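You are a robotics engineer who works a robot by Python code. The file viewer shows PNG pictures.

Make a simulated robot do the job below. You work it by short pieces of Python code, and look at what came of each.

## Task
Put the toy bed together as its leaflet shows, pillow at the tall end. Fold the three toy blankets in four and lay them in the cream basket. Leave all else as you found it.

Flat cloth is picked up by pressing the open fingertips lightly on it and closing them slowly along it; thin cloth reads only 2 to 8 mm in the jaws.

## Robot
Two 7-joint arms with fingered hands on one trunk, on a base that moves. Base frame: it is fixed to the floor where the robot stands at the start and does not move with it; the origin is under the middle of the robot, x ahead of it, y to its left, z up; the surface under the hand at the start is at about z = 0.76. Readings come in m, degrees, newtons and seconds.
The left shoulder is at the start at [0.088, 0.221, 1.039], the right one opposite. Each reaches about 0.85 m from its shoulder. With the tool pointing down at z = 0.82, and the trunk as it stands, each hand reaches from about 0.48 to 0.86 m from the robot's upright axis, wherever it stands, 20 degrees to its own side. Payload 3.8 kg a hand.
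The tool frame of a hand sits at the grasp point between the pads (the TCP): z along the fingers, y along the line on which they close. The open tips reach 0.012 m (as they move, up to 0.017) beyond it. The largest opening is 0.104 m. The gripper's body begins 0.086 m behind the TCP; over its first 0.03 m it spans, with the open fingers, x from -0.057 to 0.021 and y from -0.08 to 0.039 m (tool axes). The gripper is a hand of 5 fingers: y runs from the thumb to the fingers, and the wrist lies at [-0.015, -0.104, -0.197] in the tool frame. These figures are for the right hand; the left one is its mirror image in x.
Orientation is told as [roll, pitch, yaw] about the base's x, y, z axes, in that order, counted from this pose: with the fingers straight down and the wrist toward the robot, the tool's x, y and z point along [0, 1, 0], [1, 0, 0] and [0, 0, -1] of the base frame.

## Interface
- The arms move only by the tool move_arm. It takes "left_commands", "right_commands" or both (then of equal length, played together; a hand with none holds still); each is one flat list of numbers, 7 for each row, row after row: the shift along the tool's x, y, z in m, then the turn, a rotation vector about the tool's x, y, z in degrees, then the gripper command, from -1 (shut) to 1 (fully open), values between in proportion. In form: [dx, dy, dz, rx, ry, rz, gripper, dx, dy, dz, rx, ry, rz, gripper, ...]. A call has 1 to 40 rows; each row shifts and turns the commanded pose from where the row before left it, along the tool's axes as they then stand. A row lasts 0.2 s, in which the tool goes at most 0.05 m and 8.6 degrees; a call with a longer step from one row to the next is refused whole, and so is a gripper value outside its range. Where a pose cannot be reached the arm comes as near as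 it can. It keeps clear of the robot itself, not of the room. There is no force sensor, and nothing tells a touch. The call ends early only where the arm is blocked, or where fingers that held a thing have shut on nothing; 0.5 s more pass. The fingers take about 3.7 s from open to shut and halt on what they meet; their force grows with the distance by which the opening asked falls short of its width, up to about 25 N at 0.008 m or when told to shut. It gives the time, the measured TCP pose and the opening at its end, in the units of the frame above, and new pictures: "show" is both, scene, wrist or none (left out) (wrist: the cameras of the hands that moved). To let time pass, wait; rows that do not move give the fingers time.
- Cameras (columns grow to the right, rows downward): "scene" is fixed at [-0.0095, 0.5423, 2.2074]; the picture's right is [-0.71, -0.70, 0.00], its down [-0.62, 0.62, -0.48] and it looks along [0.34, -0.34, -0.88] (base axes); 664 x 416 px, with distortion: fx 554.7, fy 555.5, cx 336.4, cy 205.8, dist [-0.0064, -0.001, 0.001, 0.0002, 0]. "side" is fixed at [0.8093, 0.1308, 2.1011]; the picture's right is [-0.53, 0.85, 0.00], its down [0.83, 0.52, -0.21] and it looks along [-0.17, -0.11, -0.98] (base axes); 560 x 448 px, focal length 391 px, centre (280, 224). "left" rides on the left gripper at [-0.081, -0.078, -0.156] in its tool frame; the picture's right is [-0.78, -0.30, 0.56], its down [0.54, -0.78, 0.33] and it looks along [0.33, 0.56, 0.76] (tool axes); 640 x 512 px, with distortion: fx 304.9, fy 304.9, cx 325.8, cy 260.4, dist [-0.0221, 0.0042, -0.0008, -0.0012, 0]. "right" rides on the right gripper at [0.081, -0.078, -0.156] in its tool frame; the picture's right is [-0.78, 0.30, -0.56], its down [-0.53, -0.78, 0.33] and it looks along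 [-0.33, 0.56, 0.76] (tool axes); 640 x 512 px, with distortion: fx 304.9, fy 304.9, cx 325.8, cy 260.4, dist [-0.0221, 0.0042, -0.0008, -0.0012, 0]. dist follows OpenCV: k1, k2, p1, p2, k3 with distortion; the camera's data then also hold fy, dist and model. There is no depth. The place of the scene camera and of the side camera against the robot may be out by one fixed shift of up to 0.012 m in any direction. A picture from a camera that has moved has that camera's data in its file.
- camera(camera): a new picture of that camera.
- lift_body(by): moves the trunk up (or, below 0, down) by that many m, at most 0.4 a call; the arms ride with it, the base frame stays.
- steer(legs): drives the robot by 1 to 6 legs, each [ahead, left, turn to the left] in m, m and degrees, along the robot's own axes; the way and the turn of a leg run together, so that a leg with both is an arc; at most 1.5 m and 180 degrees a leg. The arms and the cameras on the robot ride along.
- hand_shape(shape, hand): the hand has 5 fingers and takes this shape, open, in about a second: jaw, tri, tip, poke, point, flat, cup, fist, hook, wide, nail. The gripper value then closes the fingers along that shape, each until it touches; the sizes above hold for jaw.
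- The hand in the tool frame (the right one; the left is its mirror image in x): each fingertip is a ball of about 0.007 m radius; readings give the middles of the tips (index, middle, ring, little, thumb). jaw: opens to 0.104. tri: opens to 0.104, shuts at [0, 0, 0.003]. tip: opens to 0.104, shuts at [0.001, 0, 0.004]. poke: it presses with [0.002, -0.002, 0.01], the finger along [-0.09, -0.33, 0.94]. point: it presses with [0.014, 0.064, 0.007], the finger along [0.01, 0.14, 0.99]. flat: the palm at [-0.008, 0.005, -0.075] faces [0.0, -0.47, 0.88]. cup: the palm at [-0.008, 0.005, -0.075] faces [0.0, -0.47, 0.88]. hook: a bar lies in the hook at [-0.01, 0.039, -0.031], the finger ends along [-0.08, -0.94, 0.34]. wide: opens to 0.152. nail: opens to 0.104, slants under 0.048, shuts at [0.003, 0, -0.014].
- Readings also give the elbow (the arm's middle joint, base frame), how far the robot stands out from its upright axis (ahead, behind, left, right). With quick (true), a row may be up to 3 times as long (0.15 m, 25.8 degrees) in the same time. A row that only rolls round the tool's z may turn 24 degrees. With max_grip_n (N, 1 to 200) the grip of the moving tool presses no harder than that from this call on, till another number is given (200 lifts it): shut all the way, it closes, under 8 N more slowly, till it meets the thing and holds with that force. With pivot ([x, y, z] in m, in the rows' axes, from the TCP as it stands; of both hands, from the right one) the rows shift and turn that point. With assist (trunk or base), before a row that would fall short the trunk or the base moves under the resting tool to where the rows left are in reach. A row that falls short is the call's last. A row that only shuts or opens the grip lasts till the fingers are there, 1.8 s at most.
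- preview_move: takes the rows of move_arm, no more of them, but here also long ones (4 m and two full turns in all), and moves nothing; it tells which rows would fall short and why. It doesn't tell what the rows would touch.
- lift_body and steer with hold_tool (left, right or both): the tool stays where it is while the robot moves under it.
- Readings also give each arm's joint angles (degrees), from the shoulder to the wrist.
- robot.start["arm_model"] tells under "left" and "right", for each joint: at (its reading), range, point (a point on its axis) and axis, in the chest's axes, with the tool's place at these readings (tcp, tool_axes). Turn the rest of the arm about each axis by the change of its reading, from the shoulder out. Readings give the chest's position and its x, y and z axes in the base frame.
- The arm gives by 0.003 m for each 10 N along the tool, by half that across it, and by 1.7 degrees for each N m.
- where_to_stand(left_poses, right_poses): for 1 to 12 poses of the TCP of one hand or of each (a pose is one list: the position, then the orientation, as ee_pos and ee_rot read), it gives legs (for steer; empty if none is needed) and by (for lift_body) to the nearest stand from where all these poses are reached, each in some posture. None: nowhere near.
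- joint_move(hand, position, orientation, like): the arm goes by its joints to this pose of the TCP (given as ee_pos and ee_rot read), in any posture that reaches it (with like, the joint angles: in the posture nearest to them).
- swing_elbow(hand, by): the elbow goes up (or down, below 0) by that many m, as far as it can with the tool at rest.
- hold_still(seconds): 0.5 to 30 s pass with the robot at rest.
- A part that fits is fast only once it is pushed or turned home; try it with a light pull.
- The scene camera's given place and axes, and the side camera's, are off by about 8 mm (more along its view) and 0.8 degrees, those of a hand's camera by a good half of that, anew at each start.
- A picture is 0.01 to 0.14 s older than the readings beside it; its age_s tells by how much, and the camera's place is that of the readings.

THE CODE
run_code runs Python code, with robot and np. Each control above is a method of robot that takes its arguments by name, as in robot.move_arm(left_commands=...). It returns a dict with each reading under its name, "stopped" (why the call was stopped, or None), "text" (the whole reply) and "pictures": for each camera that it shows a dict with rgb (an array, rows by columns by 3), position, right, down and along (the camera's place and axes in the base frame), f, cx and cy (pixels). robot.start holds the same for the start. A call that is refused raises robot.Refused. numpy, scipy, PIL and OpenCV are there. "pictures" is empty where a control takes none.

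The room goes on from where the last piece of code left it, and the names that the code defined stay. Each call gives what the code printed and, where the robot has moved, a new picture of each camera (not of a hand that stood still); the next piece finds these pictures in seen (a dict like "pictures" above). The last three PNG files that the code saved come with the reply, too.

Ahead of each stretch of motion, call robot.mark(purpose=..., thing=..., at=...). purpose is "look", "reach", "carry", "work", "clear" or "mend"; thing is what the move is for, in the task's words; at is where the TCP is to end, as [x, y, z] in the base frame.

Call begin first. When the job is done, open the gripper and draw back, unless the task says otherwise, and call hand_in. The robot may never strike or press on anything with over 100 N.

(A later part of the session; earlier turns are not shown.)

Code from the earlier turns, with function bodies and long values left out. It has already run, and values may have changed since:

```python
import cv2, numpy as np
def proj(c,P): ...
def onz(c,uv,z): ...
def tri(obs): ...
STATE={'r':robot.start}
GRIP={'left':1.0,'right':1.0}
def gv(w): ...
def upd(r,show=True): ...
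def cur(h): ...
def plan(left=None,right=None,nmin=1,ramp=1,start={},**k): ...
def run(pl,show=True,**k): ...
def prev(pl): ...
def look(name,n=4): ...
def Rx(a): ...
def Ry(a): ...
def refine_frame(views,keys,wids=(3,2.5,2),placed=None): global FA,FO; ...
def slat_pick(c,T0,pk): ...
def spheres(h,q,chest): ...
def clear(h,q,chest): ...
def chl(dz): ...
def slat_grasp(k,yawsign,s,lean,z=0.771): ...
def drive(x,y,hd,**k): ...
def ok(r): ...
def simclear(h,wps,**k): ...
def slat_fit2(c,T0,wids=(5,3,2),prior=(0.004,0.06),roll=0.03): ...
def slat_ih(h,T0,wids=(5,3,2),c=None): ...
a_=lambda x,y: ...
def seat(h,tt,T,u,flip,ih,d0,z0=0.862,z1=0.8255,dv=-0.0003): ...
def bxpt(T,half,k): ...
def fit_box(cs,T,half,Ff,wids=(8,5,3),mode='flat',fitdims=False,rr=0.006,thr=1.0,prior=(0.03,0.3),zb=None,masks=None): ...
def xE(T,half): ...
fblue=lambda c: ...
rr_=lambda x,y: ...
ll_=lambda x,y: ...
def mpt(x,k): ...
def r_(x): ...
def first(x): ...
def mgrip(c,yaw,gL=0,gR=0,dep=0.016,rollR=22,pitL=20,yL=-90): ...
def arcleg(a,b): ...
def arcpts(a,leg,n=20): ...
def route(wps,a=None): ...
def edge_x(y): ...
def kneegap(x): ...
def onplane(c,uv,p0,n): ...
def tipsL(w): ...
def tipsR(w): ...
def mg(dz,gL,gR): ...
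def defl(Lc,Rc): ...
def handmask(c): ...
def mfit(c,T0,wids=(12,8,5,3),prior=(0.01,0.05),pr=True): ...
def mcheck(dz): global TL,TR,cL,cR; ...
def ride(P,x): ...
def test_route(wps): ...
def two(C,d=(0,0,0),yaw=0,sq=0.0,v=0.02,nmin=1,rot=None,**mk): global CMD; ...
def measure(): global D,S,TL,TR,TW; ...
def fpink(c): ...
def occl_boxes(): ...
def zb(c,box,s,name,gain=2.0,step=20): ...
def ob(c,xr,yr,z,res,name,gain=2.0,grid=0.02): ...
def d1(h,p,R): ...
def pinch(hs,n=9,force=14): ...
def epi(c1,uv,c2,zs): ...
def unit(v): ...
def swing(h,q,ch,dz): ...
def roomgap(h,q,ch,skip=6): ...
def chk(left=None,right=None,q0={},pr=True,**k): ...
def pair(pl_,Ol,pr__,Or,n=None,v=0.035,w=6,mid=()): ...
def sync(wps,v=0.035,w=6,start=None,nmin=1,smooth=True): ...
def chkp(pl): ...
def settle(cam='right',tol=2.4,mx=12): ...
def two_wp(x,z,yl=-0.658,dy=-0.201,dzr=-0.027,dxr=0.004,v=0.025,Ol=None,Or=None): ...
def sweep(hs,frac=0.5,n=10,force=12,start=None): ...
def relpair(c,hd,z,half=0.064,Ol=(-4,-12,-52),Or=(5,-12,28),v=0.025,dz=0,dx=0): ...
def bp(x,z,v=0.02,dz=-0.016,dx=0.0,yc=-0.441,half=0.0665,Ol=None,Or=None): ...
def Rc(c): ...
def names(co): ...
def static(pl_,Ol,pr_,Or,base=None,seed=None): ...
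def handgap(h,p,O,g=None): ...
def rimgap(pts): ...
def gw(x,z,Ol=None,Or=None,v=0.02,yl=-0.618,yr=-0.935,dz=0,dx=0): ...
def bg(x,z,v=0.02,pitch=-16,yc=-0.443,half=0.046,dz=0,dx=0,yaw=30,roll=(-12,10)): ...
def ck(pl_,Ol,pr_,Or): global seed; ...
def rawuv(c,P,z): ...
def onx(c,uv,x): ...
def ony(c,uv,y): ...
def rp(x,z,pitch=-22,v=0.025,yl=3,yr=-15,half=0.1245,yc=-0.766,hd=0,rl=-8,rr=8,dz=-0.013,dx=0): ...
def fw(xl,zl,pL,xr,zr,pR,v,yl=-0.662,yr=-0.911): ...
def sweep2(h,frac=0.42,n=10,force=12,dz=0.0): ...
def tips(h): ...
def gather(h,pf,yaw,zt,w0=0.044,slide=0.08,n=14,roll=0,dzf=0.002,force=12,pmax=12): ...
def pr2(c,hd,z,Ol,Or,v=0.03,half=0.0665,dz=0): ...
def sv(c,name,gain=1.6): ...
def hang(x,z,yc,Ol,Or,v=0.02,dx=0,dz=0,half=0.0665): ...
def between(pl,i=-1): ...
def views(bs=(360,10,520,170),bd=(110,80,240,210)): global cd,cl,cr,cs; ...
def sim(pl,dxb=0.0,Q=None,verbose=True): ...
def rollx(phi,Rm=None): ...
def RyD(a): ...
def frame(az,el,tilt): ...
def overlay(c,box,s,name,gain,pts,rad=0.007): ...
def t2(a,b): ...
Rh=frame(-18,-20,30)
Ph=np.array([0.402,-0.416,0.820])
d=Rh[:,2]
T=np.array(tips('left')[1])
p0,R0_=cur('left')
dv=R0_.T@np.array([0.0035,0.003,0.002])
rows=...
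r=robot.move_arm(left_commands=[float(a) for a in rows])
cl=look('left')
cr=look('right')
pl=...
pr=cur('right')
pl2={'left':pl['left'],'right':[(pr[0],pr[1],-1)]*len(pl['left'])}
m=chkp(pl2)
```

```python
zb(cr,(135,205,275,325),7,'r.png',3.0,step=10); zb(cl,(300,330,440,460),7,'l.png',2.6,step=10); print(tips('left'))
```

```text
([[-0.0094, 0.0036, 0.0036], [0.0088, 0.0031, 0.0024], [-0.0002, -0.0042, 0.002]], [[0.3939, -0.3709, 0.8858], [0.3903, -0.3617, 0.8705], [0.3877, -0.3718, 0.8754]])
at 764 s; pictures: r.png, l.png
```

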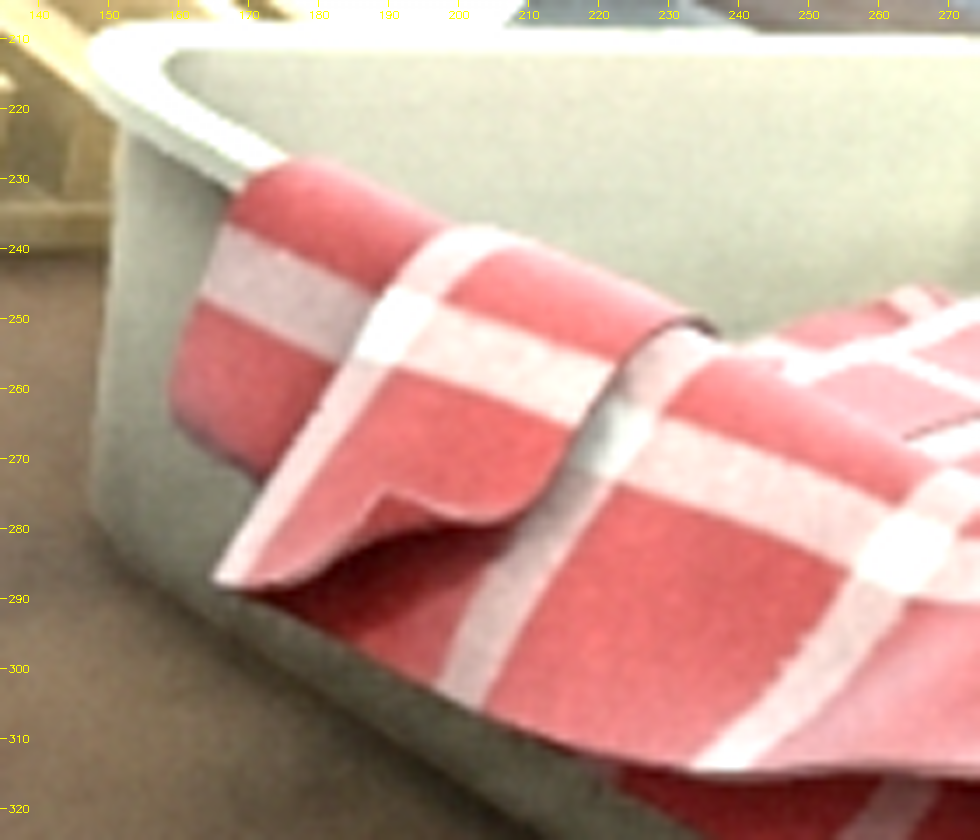

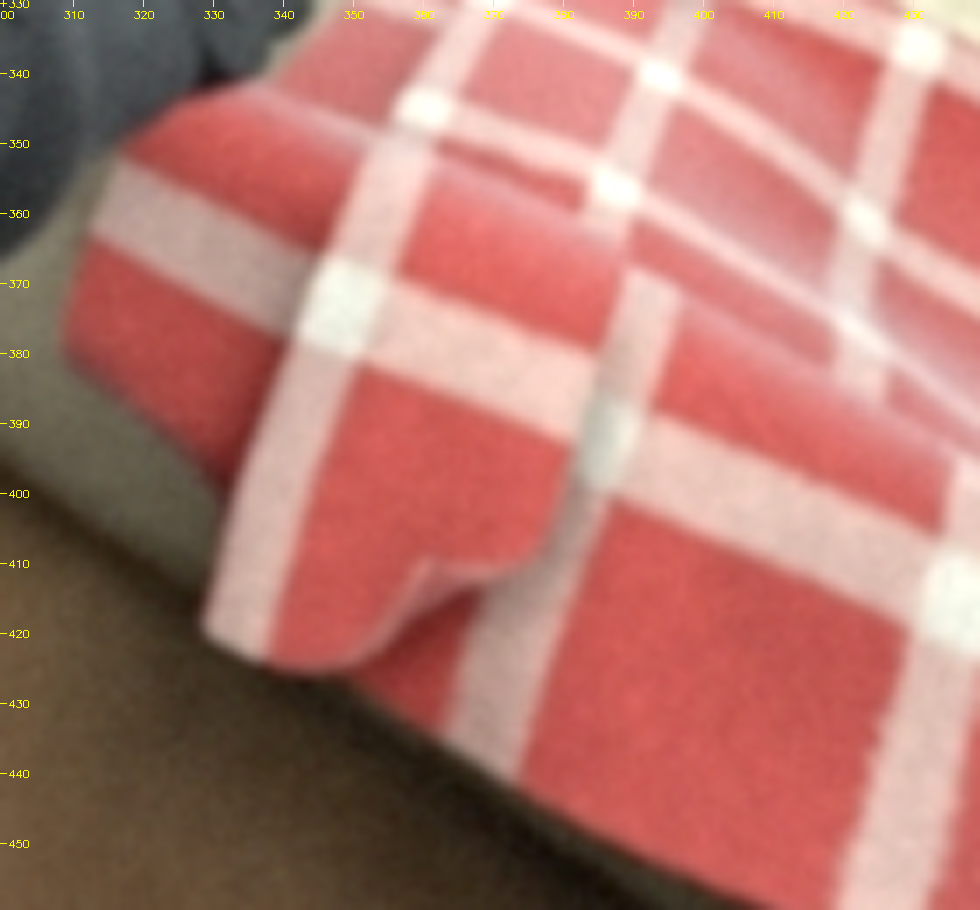

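```python
G={'corner':((361,409),(189,274.5)),'side turn':((374,410.5),(204,279)),'end low':((346,425),(175,288)),'crease end':((329,420),(165,287)),'x1':((348,374),(191,251)),'x2':((385,393),(222,267)),'main end':((368,438),(200,304)),'crest hem edge':((388,365),(231,250)),'inner left':((314,358),(165,242)),'inner corner':((309,380),(159,263))}
for k,(a,b) in G.items(): print(k,t2(a,b))
Rk=frame(-18,-22,25); w_=0.06
thumb=np.array([0,-(0.008+w_/2),0.0025])
def tcp_for(T,Rm,w_=w_): return np.array(T)-Rm@np.array([0,-(0.008+w_/2*1.0),0.0025])
for T in [(0.385,-0.425,0.806),(0.410,-0.420,0.811),(0.416,-0.416,0.828),(0.438,-0.405,0.847)]:
    p=tcp_for(T,Rk); print(np.round(p,3),'index',(p+Rk@[-0.006,0.037,0.003]).round(3),'middle',(p+Rk@[0.011,0.037,0.004]).round(3),'thumb base',(p+Rk@[0,-0.068,-0.07]).round(3))
```

```text
corner (array([ 0.3997, -0.4123,  0.8222]), [[-1.2, 1.6], [1.4, -1.3]])
side turn (array([ 0.408 , -0.4201,  0.8206]), [[-1.3, 1.7], [1.4, -1.4]])
end low (array([ 0.3928, -0.409 ,  0.8103]), [[-1.0, 1.3], [1.2, -1.1]])
crease end (array([ 0.3947, -0.3975,  0.804 ]), [[-0.5, 0.7], [0.6, -0.5]])
x1 (array([ 0.4173, -0.3924,  0.829 ]), [[-0.1, 0.1], [0.1, -0.1]])
x2 (array([ 0.4234, -0.4212,  0.828 ]), [[-0.5, 0.6], [0.5, -0.6]])
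main end (array([ 0.4043, -0.4255,  0.802 ]), [[-1.0, 1.3], [1.1, -1.1]])
crest hem edge (array([ 0.4405, -0.4134,  0.8381]), [[-1.2, 1.5], [1.2, -1.3]])
inner left (array([ 0.4172, -0.364 ,  0.8239]), [[-0.1, 0.1], [0.2, -0.2]])
inner corner (array([ 0.4122, -0.3685,  0.8074]), [[-0.6, 0.8], [0.7, -0.6]])
[ 0.4   -0.413  0.839] index [ 0.419 -0.408  0.871] middle [ 0.422 -0.393  0.864] thumb base [ 0.307 -0.413  0.808]
[ 0.425 -0.408  0.844] index [ 0.444 -0.403  0.876] middle [ 0.447 -0.388  0.869] thumb base [ 0.332 -0.408  0.813]
[ 0.431 -0.404  0.861] index [ 0.45  -0.399  0.893] middle [ 0.453 -0.384  0.886] thumb base [ 0.338 -0.404  0.83 ]
[ 0.453 -0.393  0.88 ] index [ 0.472 -0.388  0.912] middle [ 0.475 -0.373  0.905] thumb base [ 0.36  -0.393  0.849]
at 764 s; pictures: none, as the robot has not moved
```

```python
Rk=frame(-26,-20,20); w_=0.05
def tcp_for(T,Rm,w_): return np.array(T)-Rm@np.array([0,-(0.007+w_/2),0.0025])
Ts=[((0.372,-0.425,0.822),0.014),((0.388,-0.436,0.806),0.009),((0.409,-0.432,0.809),0.007),((0.413,-0.419,0.813),0.005),((0.416,-0.411,0.823),0.005)]
pl=plan(left=[(tcp_for(T,Rk,w_),Rk,gv(w_),v) for T,v in Ts],w=6)
pr=cur('right'); pl2={'left':pl['left'],'right':[(pr[0],pr[1],-1)]*len(pl['left'])}; m=chkp(pl2); prev(pl)
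print(np.round([p+Rm@[0,-(0.007+w_/2),0.0025] for p,Rm,g in pl['left']],3))
print('thumb base low',min((p+Rm@[0,-0.068,-0.07])[2] for p,Rm,g in pl['left']))
if m[3]>-0.002 and m[2]>0.035:
    robot.mark(purpose='mend',thing='red toy blanket, corner of the hem',at=pl['left'][-1][0].tolist())
    run(pl); settle('right'); cl=look('left'); cr=look('right'); print(tips('left'))
    zb(cr,(130,200,290,340),6.5,'r.png',3.0,step=10); zb(cl,(270,270,440,420),6,'l.png',3.0,step=10)
```

```text
21 rows; gaps L,R,between, -err [ 0.103  0.064  0.073 -0.   ] {'left': ([35.0, 40.0, -56.0, 119.0, -69.0, -46.0, 118.0], [0.03, -0.06, 0.82]), 'right': ([46.0, 69.0, -53.0, 133.0, -7.0, -24.0, 89.0], [0.05, -0.93, 0.94])}
hand distance [0.0874 0.1506 0.1154]
21 rows: ['every row is in reach']
[[ 0.375 -0.394  0.864]
 [ 0.374 -0.396  0.861]
 [ 0.373 -0.4    0.855]
 [ 0.373 -0.405  0.85 ]
 [ 0.372 -0.409  0.844]
 [ 0.372 -0.412  0.839]
 [ 0.372 -0.416  0.834]
 [ 0.372 -0.419  0.829]
 [ 0.373 -0.422  0.824]
 [ 0.375 -0.426  0.82 ]
 [ 0.38  -0.43   0.814]
 [ 0.385 -0.434  0.809]
 [ 0.391 -0.435  0.807]
 [ 0.397 -0.434  0.807]
 [ 0.404 -0.433  0.808]
 [ 0.409 -0.43   0.809]
 [ 0.411 -0.427  0.811]
 [ 0.412 -0.422  0.812]
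 [ 0.413 -0.419  0.814]
 [ 0.414 -0.415  0.818]
 [ 0.415 -0.412  0.821]
 [ 0.416 -0.411  0.823]]
thumb base low 0.8003209437120445
t 768.2 stopped: None base [-0.1309, -0.4525, 2.1] chest [-0.0835, -0.4491, 1.0533]
  left [0.4273, -0.4046, 0.8525] [-42.8, -62.0, 20.5] w 0.0475 q [48.5, 44.9, -71.1, 119.6, -64.9, -55.3, 122.8] elb [0.0708, -0.036, 0.8581]
  right [0.3941, -0.5147, 0.8456] [21.9, -40.0, 19.3] w 0.0025 q [48.9, 69.8, -56.4, 132.5, -8.9, -23.9, 92.0] elb [0.054, -0.931, 0.9479]
   ["left joints allow a turn about the tool's z of: [150.0, -150.0]"]
settle 1 0
([[-0.0083, 0.0321, 0.0029], [0.0092, 0.0321, 0.0037], [-0.0004, -0.0328, 0.0039]], [[0.4413, -0.408, 0.8825], [0.4473, -0.3926, 0.8766], [0.416, -0.4119, 0.8223]])
at 768 s; pictures: scene, left, side, r.png, l.png
```

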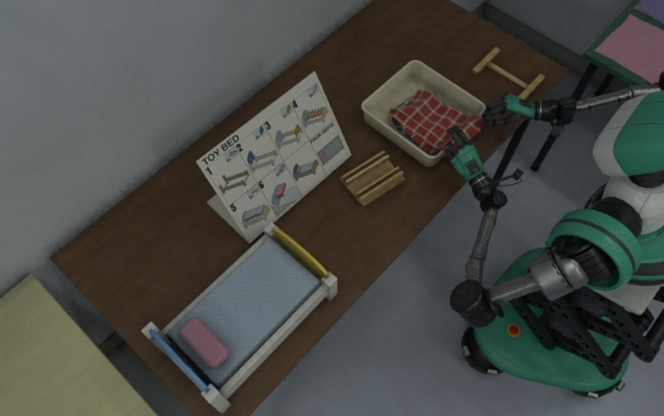

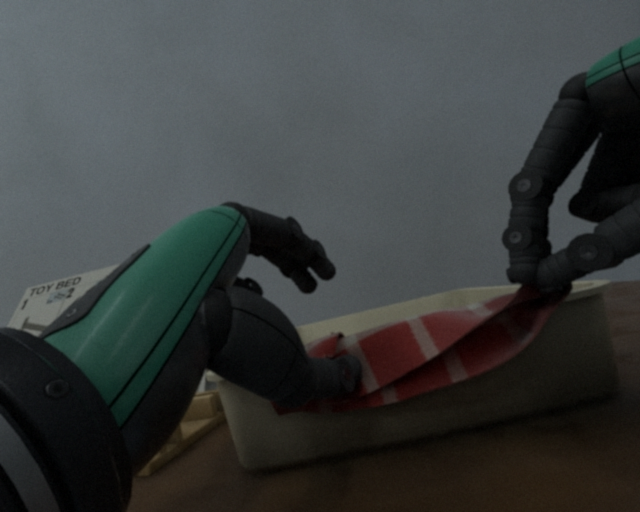

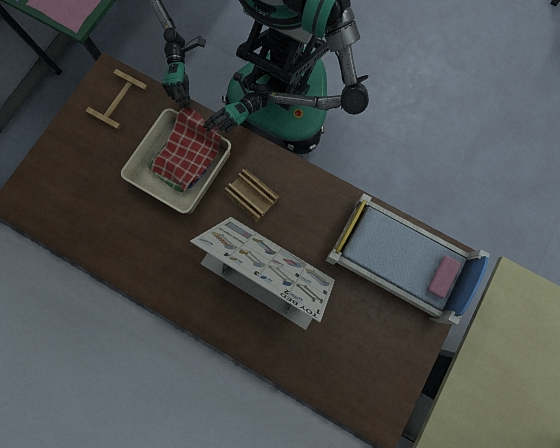

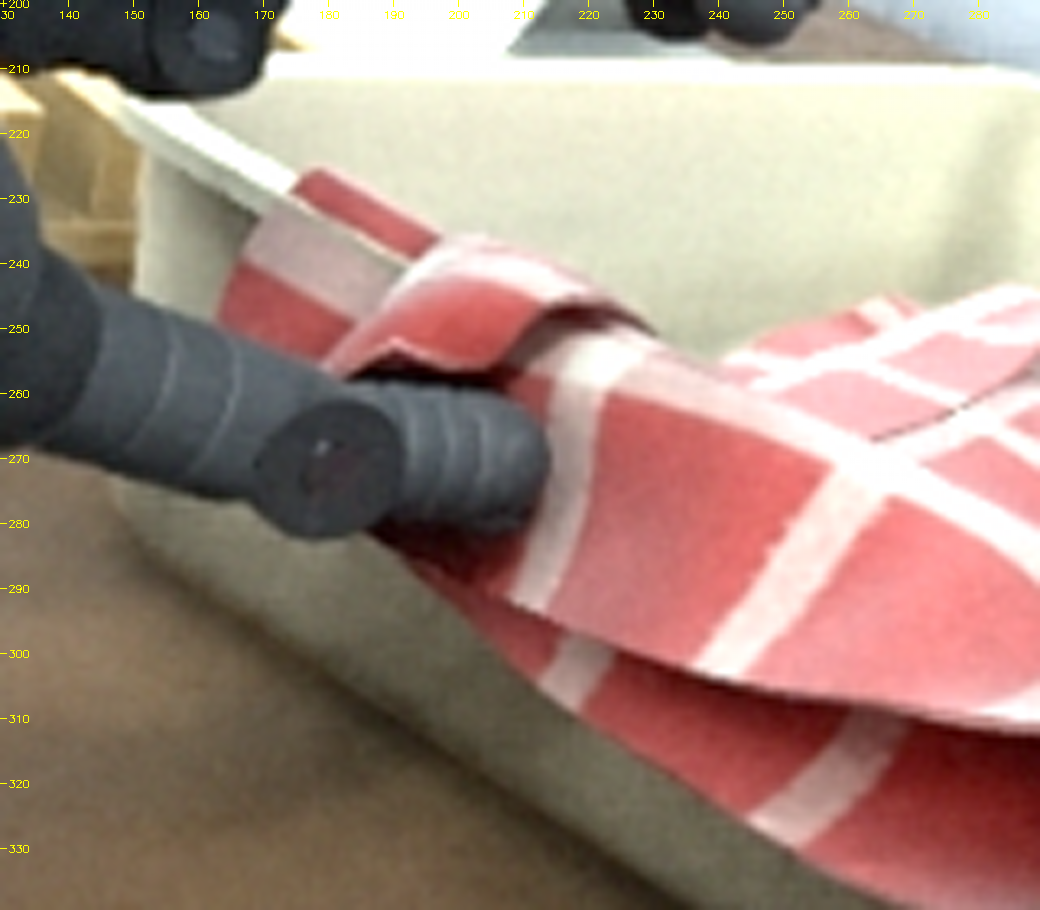

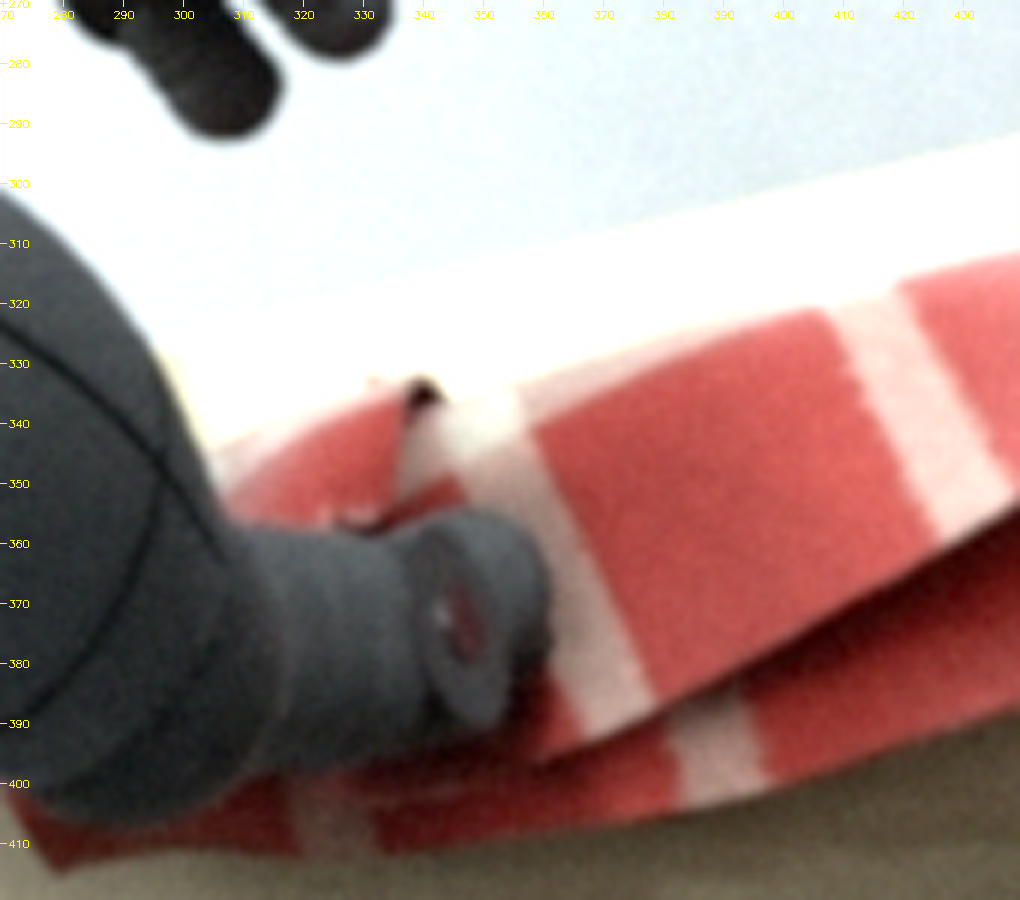

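```python
Ts=[((0.412,-0.405,0.825),0.005),((0.412,-0.401,0.838),0.005),((0.419,-0.396,0.848),0.005)]
pl=plan(left=[(tcp_for(T,Rk,w_),Rk,gv(w_),v) for T,v in Ts],w=6)
robot.mark(purpose='mend',thing='red toy blanket, turning the hem open',at=pl['left'][-1][0].tolist())
run(pl); settle('right'); cl=look('left'); cr=look('right'); print(tips('left'))
zb(cr,(130,180,290,320),6.5,'r.png',2.4,step=10); zb(cl,(270,300,440,450),6,'l.png',2.6,step=10)
```

```text
t 770.2 stopped: None base [-0.1309, -0.4525, 2.1] chest [-0.0834, -0.449, 1.053]
  left [0.4316, -0.3897, 0.8765] [-42.8, -62.0, 20.6] w 0.0475 q [50.9, 48.5, -69.8, 123.1, -60.2, -54.5, 121.5] elb [0.0711, -0.0221, 0.8731]
  right [0.3941, -0.5147, 0.8456] [21.9, -40.0, 19.3] w 0.0025 q [49.0, 69.9, -56.4, 132.6, -8.8, -24.0, 91.9] elb [0.054, -0.931, 0.9479]
   ["left joints allow a turn about the tool's z of: [140.0, -160.0]"]
settle 0 0
([[-0.0083, 0.0321, 0.0029], [0.0092, 0.0321, 0.0037], [-0.0004, -0.0328, 0.0039]], [[0.4456, -0.393, 0.9065], [0.4516, -0.3776, 0.9006], [0.4204, -0.3971, 0.8463]])
at 770 s; pictures: scene, left, side, r.png, l.png
```

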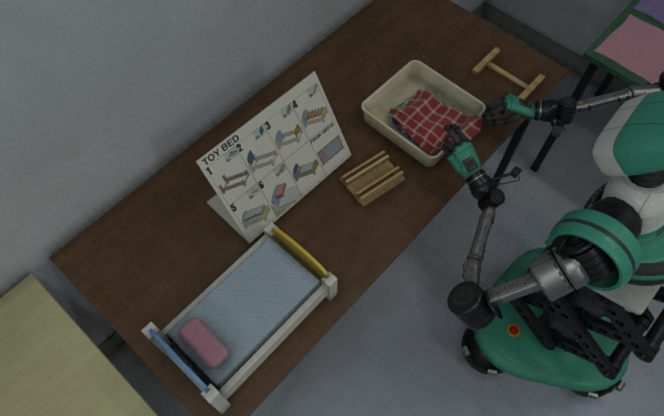

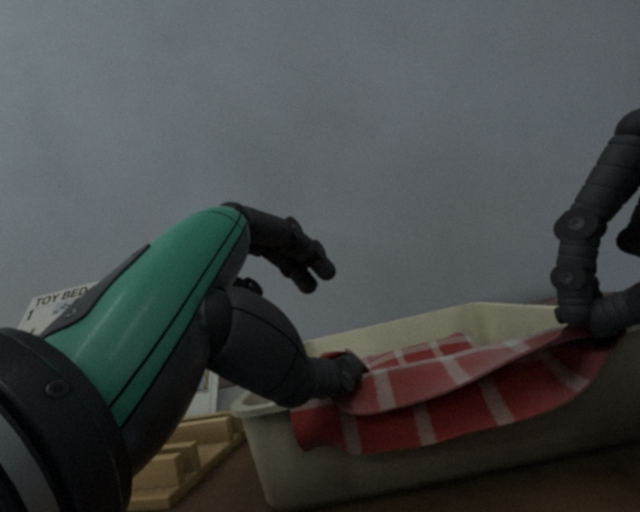

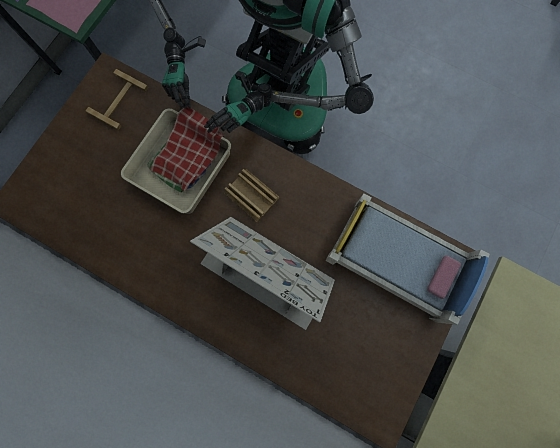

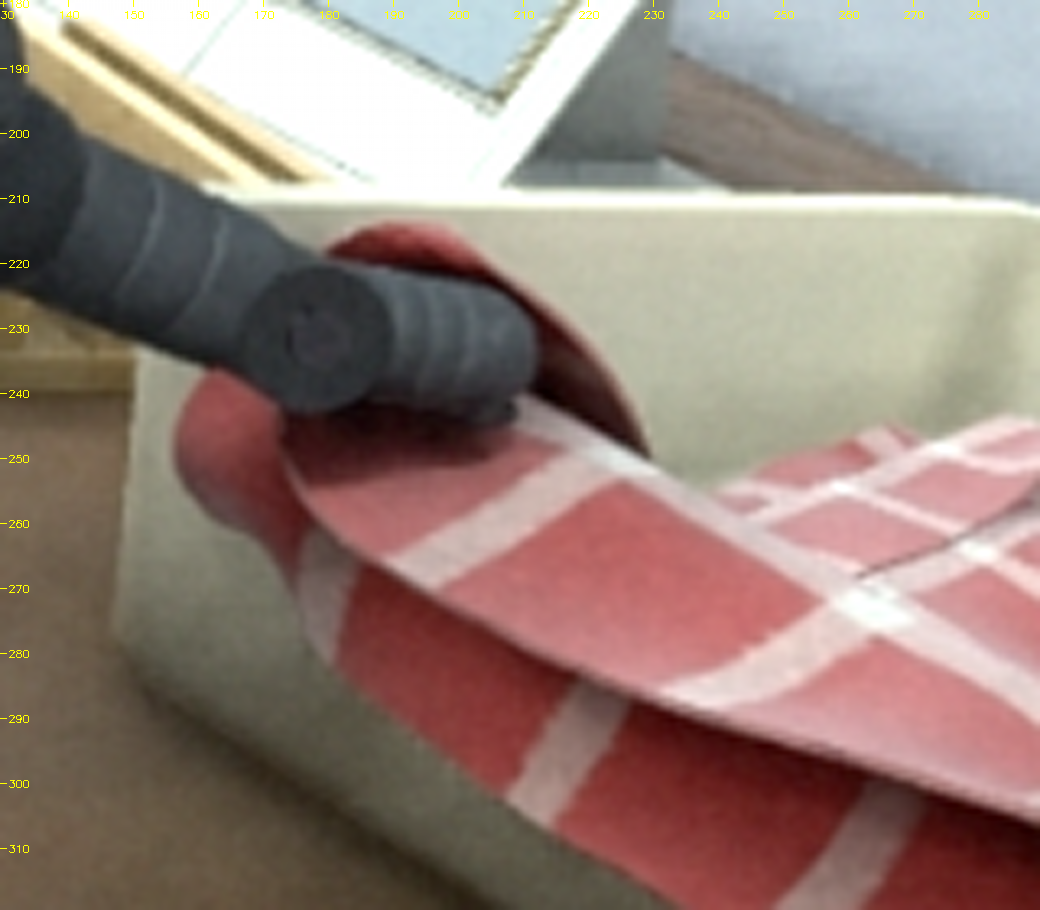

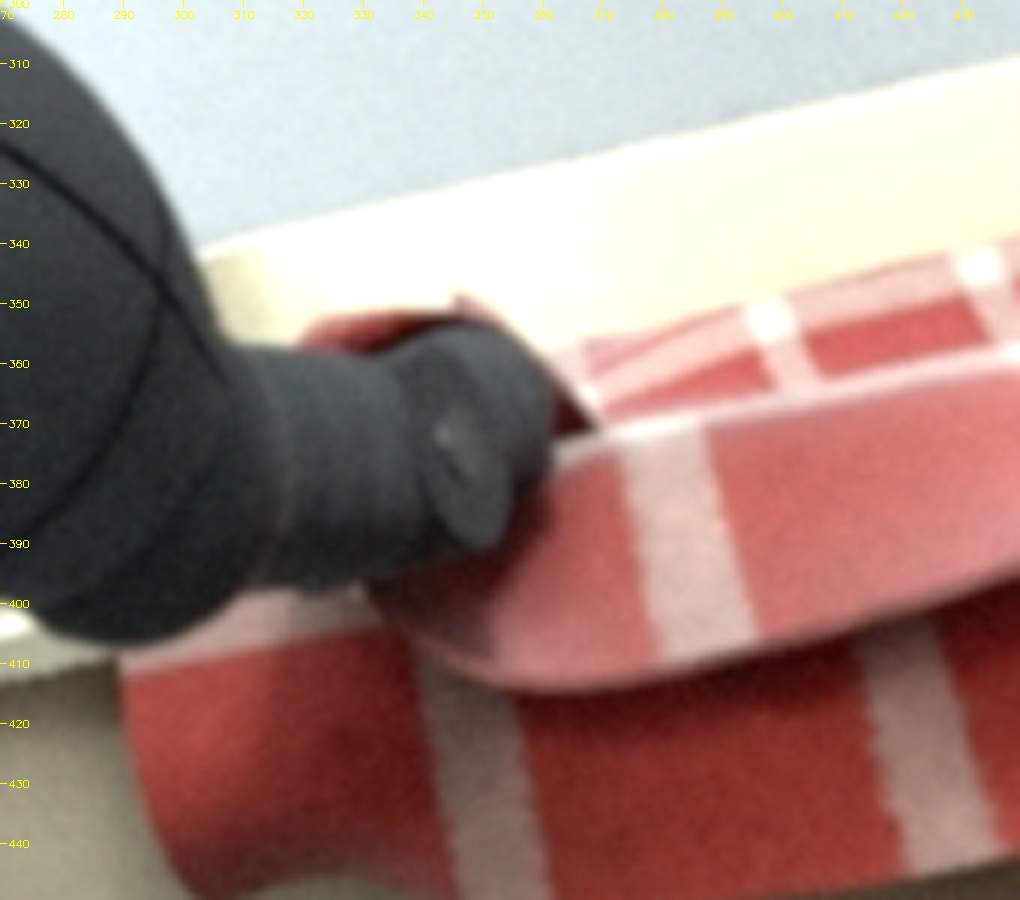

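```python
Ts=[((0.431,-0.394,0.852),0.005),((0.435,-0.378,0.854),0.006),((0.433,-0.356,0.851),0.006)]
pl=plan(left=[(tcp_for(T,Rk,w_),Rk,gv(w_),v) for T,v in Ts],w=6)
robot.mark(purpose='mend',thing='red toy blanket, turning the hem open',at=pl['left'][-1][0].tolist())
run(pl); views(bs=(380,70,510,190),bd=(140,85,260,205)); print(tips('left'))
zb(cr,(110,180,310,340),5,'w.png',2.4,step=10)
```

```text
t 772.6 stopped: None base [-0.1309, -0.4525, 2.1] chest [-0.0833, -0.449, 1.053]
  left [0.4456, -0.3491, 0.8803] [-43.9, -62.1, 21.5] w 0.0475 q [50.1, 54.6, -66.5, 122.4, -61.5, -50.4, 128.4] elb [0.0569, -0.0001, 0.8921]
  right [0.3941, -0.5147, 0.8456] [21.9, -40.0, 19.3] w 0.0025 q [49.0, 69.9, -56.4, 132.6, -8.8, -24.0, 91.9] elb [0.054, -0.931, 0.9479]
   ["left joints allow a turn about the tool's z of: [90.0, -170.0]"]
settle 1 0
([[-0.0083, 0.0321, 0.0029], [0.0092, 0.0321, 0.0037], [-0.0004, -0.0328, 0.0039]], [[0.4595, -0.3522, 0.9104], [0.4655, -0.3369, 0.9044], [0.4345, -0.3567, 0.8501]])
at 773 s; pictures: scene, left, side, s.png, d.png, w.png
```

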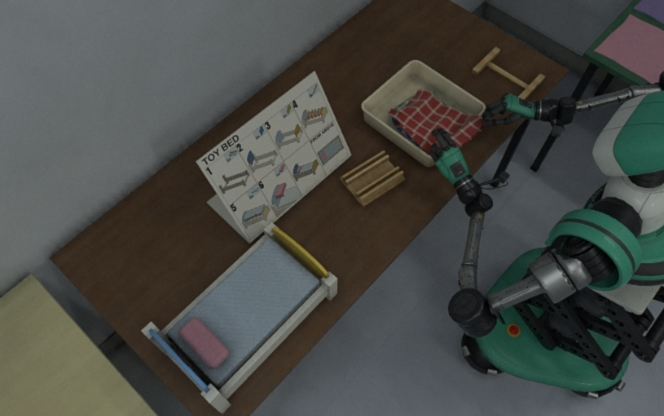

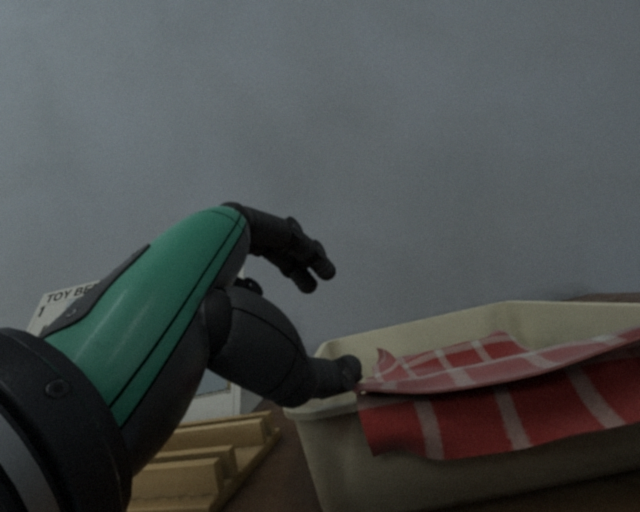

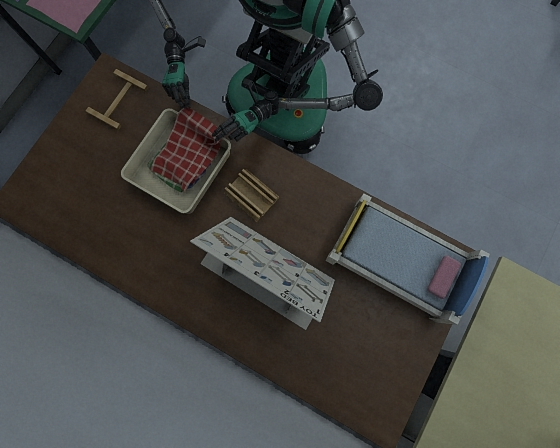

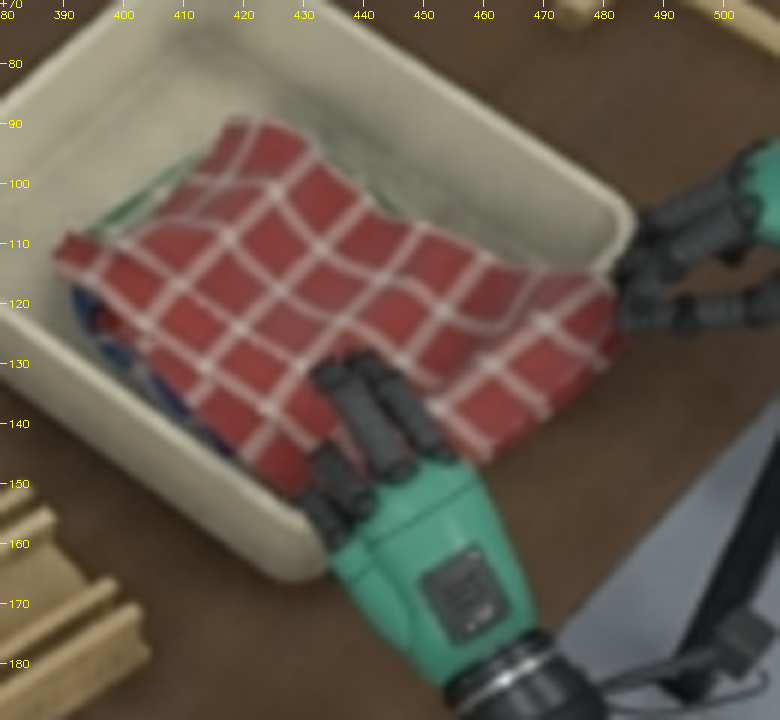

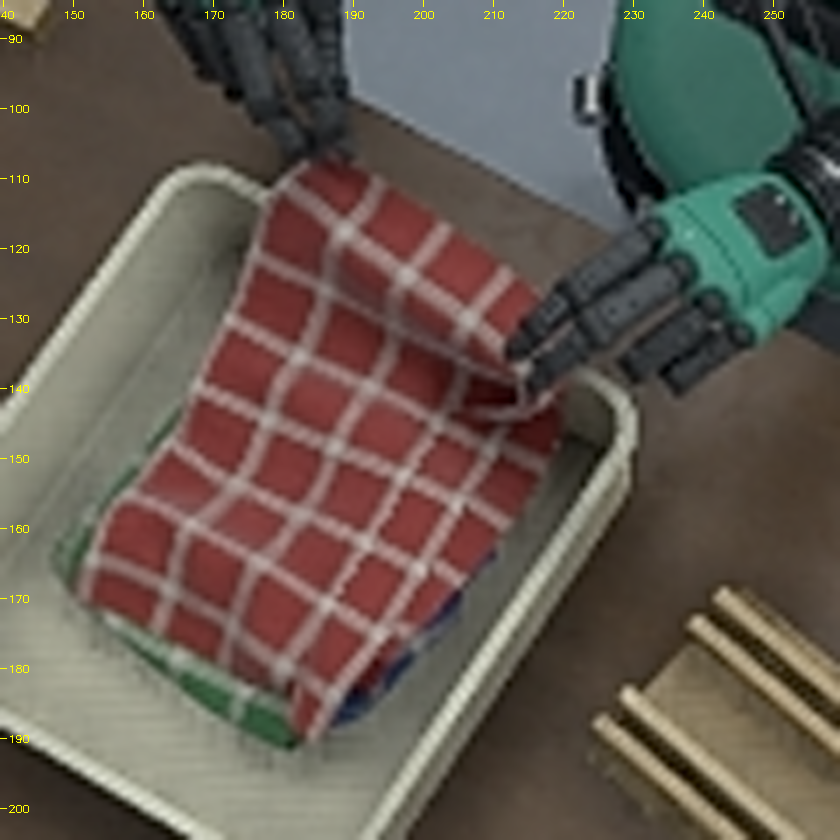

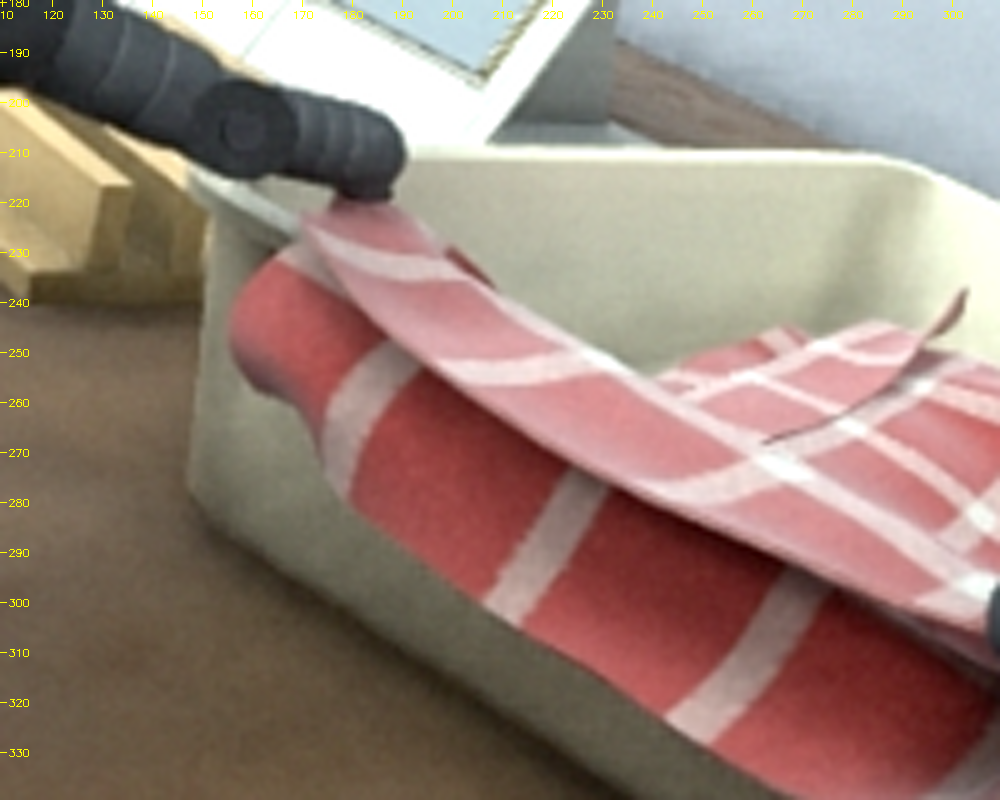

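```python
cd=look('side',20); cs=look('scene',16)
zb(cl,(300,320,500,480),5.5,'l.png',2.6,step=10); zb(cd,(190,115,240,165),18,'d.png',1.8,step=5); zb(cr,(140,195,240,290),10,'r.png',2.2,step=5)
```

```text
at 773 s; pictures: l.png, d.png, r.png
```

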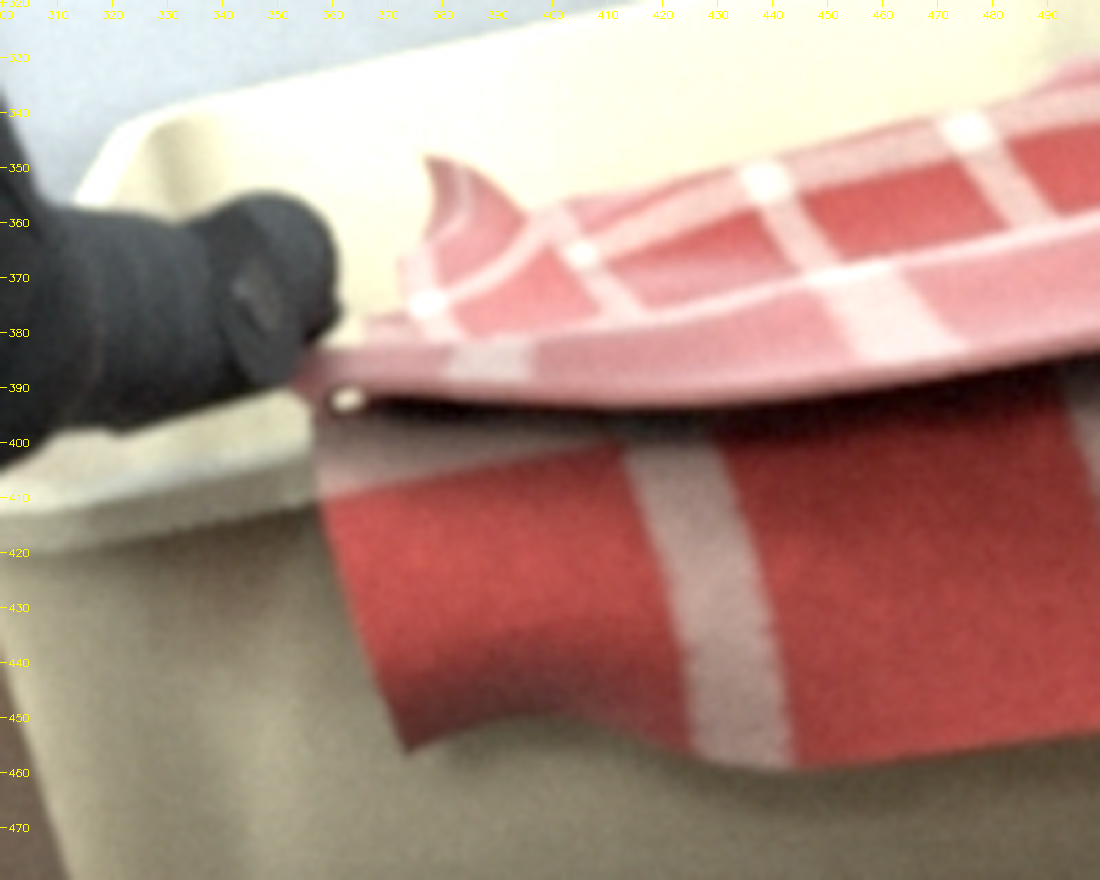

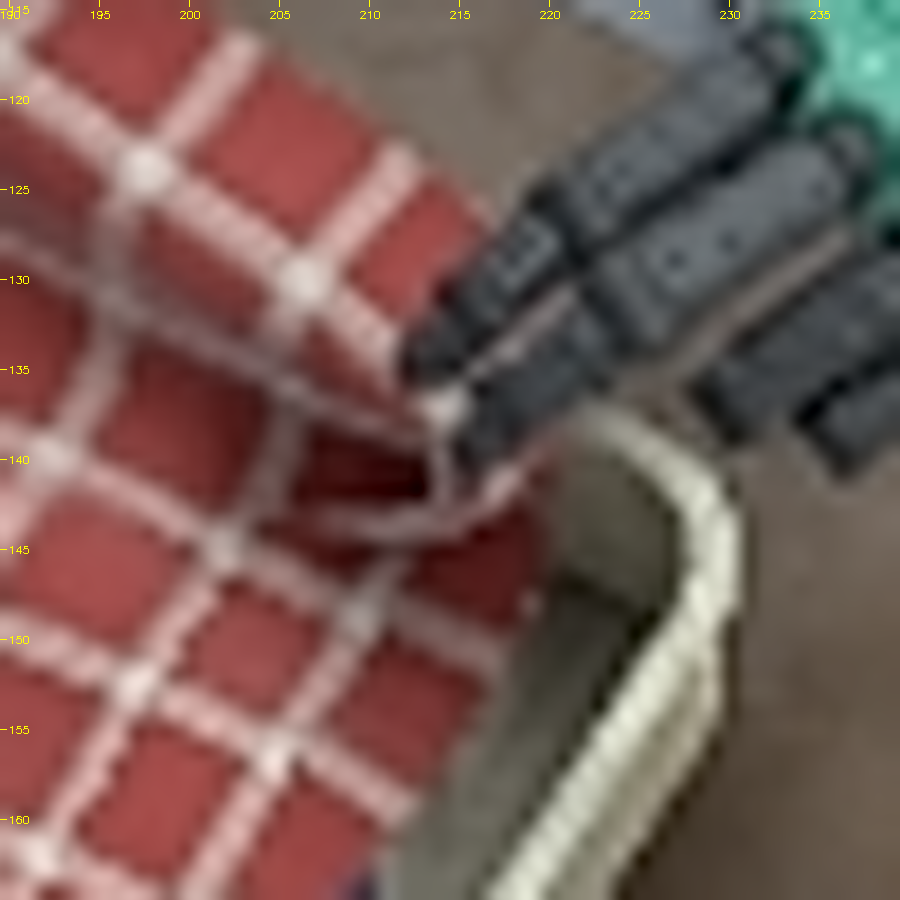

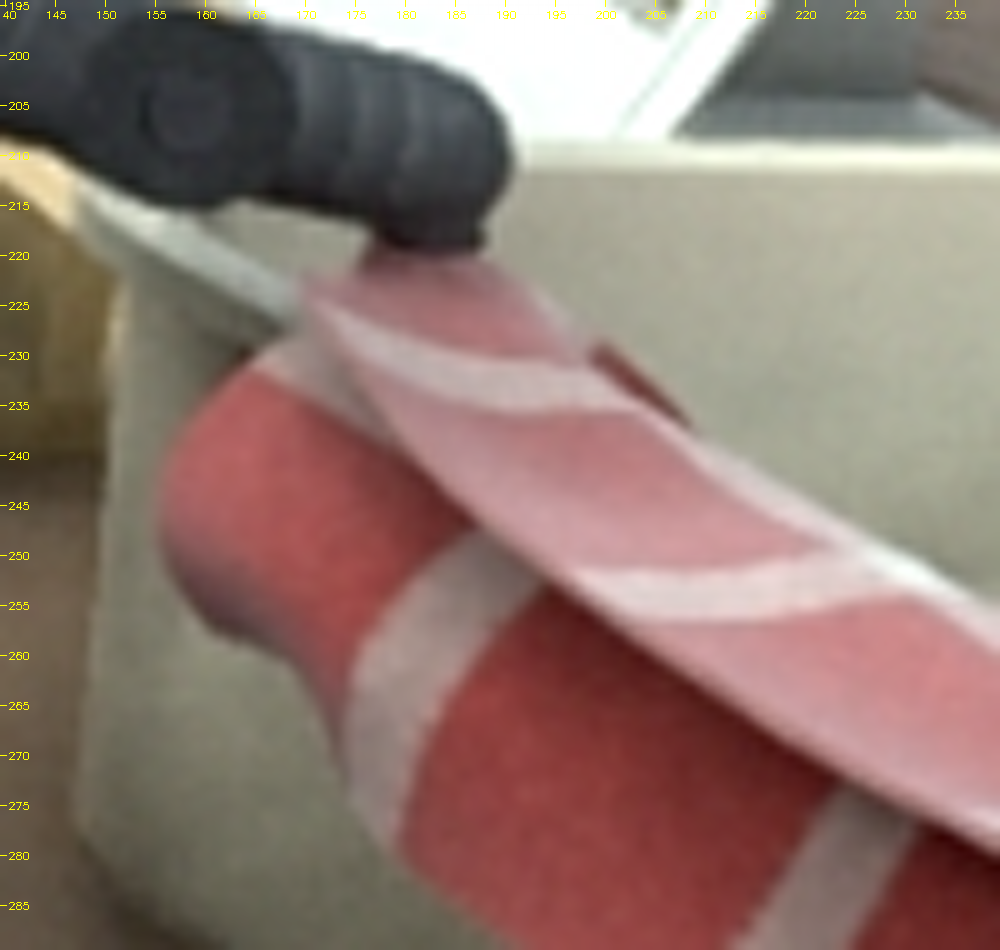

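```python
G={'outer stripe1 end':((389,390),(170.5,223.5)),'outer stripe2 end':((466,387),(199,254)),'outer x stripe2':((455,369),(230,252)),'inner corner':((374,456),(160,256)),'inner stripe1 end':((436,459),(177,279)),'inner stripe1 top':((422,401),(191,251)),'inner left at stripe':((358,410),(165,232)),'outer corner':((353,389),(178,219))}
for k,(a,b) in G.items(): print(k,t2(a,b))
print(proj(cr,np.array(tips('left')[1])[2]),proj(cl,np.array(tips('left')[1])[2]))
print(onz(cd,np.array([(221,138),(214,137),(206.5,130),(212,123)]),0.842).round(3))
```

```text
outer stripe1 end (array([ 0.4073, -0.3746,  0.8425]), [[-2.7, -6.7], [-1.3, 3.7]])
outer stripe2 end (array([ 0.4062, -0.4098,  0.8353]), [[-0.9, -1.7], [-0.3, 0.9]])
outer x stripe2 (array([ 0.4368, -0.4148,  0.8355]), [[-0.5, -0.9], [-0.2, 0.5]])
inner corner (array([ 0.418 , -0.3608,  0.8074]), [[-1.0, -3.2], [-0.7, 1.5]])
inner stripe1 end (array([ 0.4126, -0.39  ,  0.8024]), [[-0.1, -0.2], [-0.0, 0.0]])
inner stripe1 top (array([ 0.4193, -0.3907,  0.8276]), [[-0.2, -0.4], [-0.0, 0.1]])
inner left at stripe (array([ 0.4207, -0.3576,  0.8291]), [[-0.6, -1.7], [-0.3, 0.9]])
outer corner (array([ 0.4326, -0.3563,  0.8384]), [[-1.7, -4.6], [-0.8, 2.7]])
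[[191.26864074 213.61974083]] [[352.73471617 356.76298182]]
[[ 0.437 -0.347  0.842]
 [ 0.447 -0.369  0.842]
 [ 0.439 -0.406  0.842]
 [ 0.407 -0.405  0.842]]
at 773 s; pictures: none, as the robot has not moved
```

```python
Rs=frame(-20,-24,10); ws=0.062
Ts=[((0.415,-0.358,0.857),Rk,0.010),((0.384,-0.368,0.845),Rs,0.012),((0.384,-0.382,0.790),Rs,0.014),((0.428,-0.383,0.786),Rs,0.010)]
pl=plan(left=[(tcp_for(T,Rm,ws),Rm,gv(ws+0.002),v) for T,Rm,v in Ts],w=6,blend=0.015)
pr=cur('right'); pl2={'left':pl['left'],'right':[(pr[0],pr[1],-1)]*len(pl['left'])}; m=chkp(pl2); prev(pl)
print(np.round([p+Rm@[0,-(0.007+ws/2),0.0025] for p,Rm,g in pl['left']],3))
p,Rm,_=pl['left'][-1]; print('thumb base',(p+Rm@[0,-0.068,-0.07]).round(3),'body',(p+Rm@[0,-0.08,-0.10]).round(3),'cuff',(p+Rm@[0.015,-0.07,-0.135]).round(3),'middle',(p+Rm@[0.01,0.038,0.004]).round(3),'ring',(p+Rm@[0.04,0.0,-0.04]).round(3))
```

```text
15 rows; gaps L,R,between, -err [-0.023  0.064  0.115 -0.   ] {'left': ([42.0, 45.0, -64.0, 116.0, -67.0, -49.0, 115.0], [0.05, -0.04, 0.85]), 'right': ([47.0, 69.0, -54.0, 133.0, -7.0, -24.0, 90.0], [0.05, -0.93, 0.94])}
hand distance [0.1366 0.1769 0.144 ]
15 rows: ['every row is in reach']
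[[ 0.431 -0.357  0.846]
 [ 0.427 -0.357  0.849]
 [ 0.419 -0.358  0.854]
 [ 0.41  -0.36   0.855]
 [ 0.401 -0.363  0.851]
 [ 0.392 -0.366  0.847]
 [ 0.386 -0.369  0.84 ]
 [ 0.384 -0.372  0.828]
 [ 0.384 -0.376  0.815]
 [ 0.384 -0.379  0.802]
 [ 0.388 -0.381  0.793]
 [ 0.395 -0.382  0.789]
 [ 0.404 -0.382  0.788]
 [ 0.414 -0.383  0.787]
 [ 0.423 -0.383  0.786]
 [ 0.428 -0.383  0.786]]
thumb base [ 0.353 -0.361  0.788] body [ 0.322 -0.352  0.79 ] cuff [ 0.3   -0.327  0.811] middle [ 0.465 -0.372  0.852] ring [ 0.419 -0.331  0.831]
at 773 s; pictures: scene, side
```

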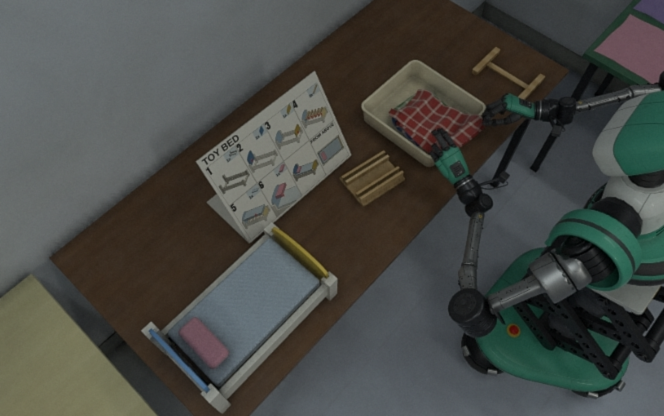

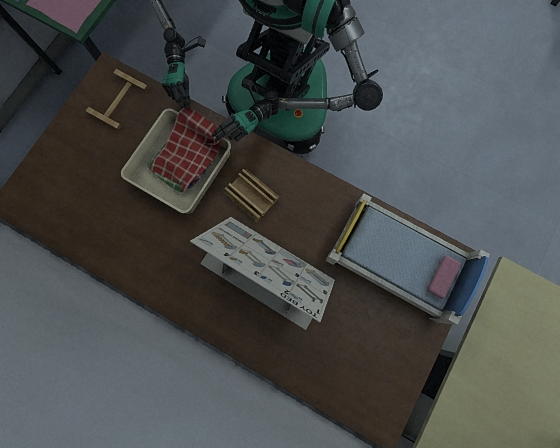

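```python
ft=np.array(STATE['r']['left_fingertips']); print(ft)
p0,Rm0=cur('left')
# knuckles of ring and little finger from the two fixed cameras
for nm,a,b in (('ring knuckle',(433,144),(229.5,136.5)),('little knuckle',(431,151.5),(236,140))):
    q,e=tri([(cs,a),(cd,b)]); print(nm,q.round(3),e,'tool',(Rm0.T@(q-p0)).round(3))
q,e=tri([(cs,(438.5,130)),(cd,(212.5,134.5))]); print('index',q.round(3),e,(Rm0.T@(q-p0)).round(3))
zb(cr,(0,90,260,260),4,'r.png',3.0,step=10)
```

```text
[[-0.0083  0.0321  0.0029]
 [ 0.0092  0.0321  0.0037]
 [ 0.0247 -0.0066 -0.0554]
 [ 0.0356 -0.0083 -0.062 ]
 [-0.0004 -0.0328  0.0039]]
ring knuckle [ 0.437 -0.301  0.907] [[0.0, -0.0], [0.0, 0.0]] tool [ 0.031  0.028 -0.036]
little knuckle [ 0.43  -0.284  0.893] [[-0.8, 0.4], [-0.4, -0.7]] tool [ 0.049  0.015 -0.044]
index [ 0.46  -0.354  0.902] [[0.1, -0.1], [0.1, 0.1]] [-0.007  0.024  0.007]
at 773 s; pictures: r.png
```

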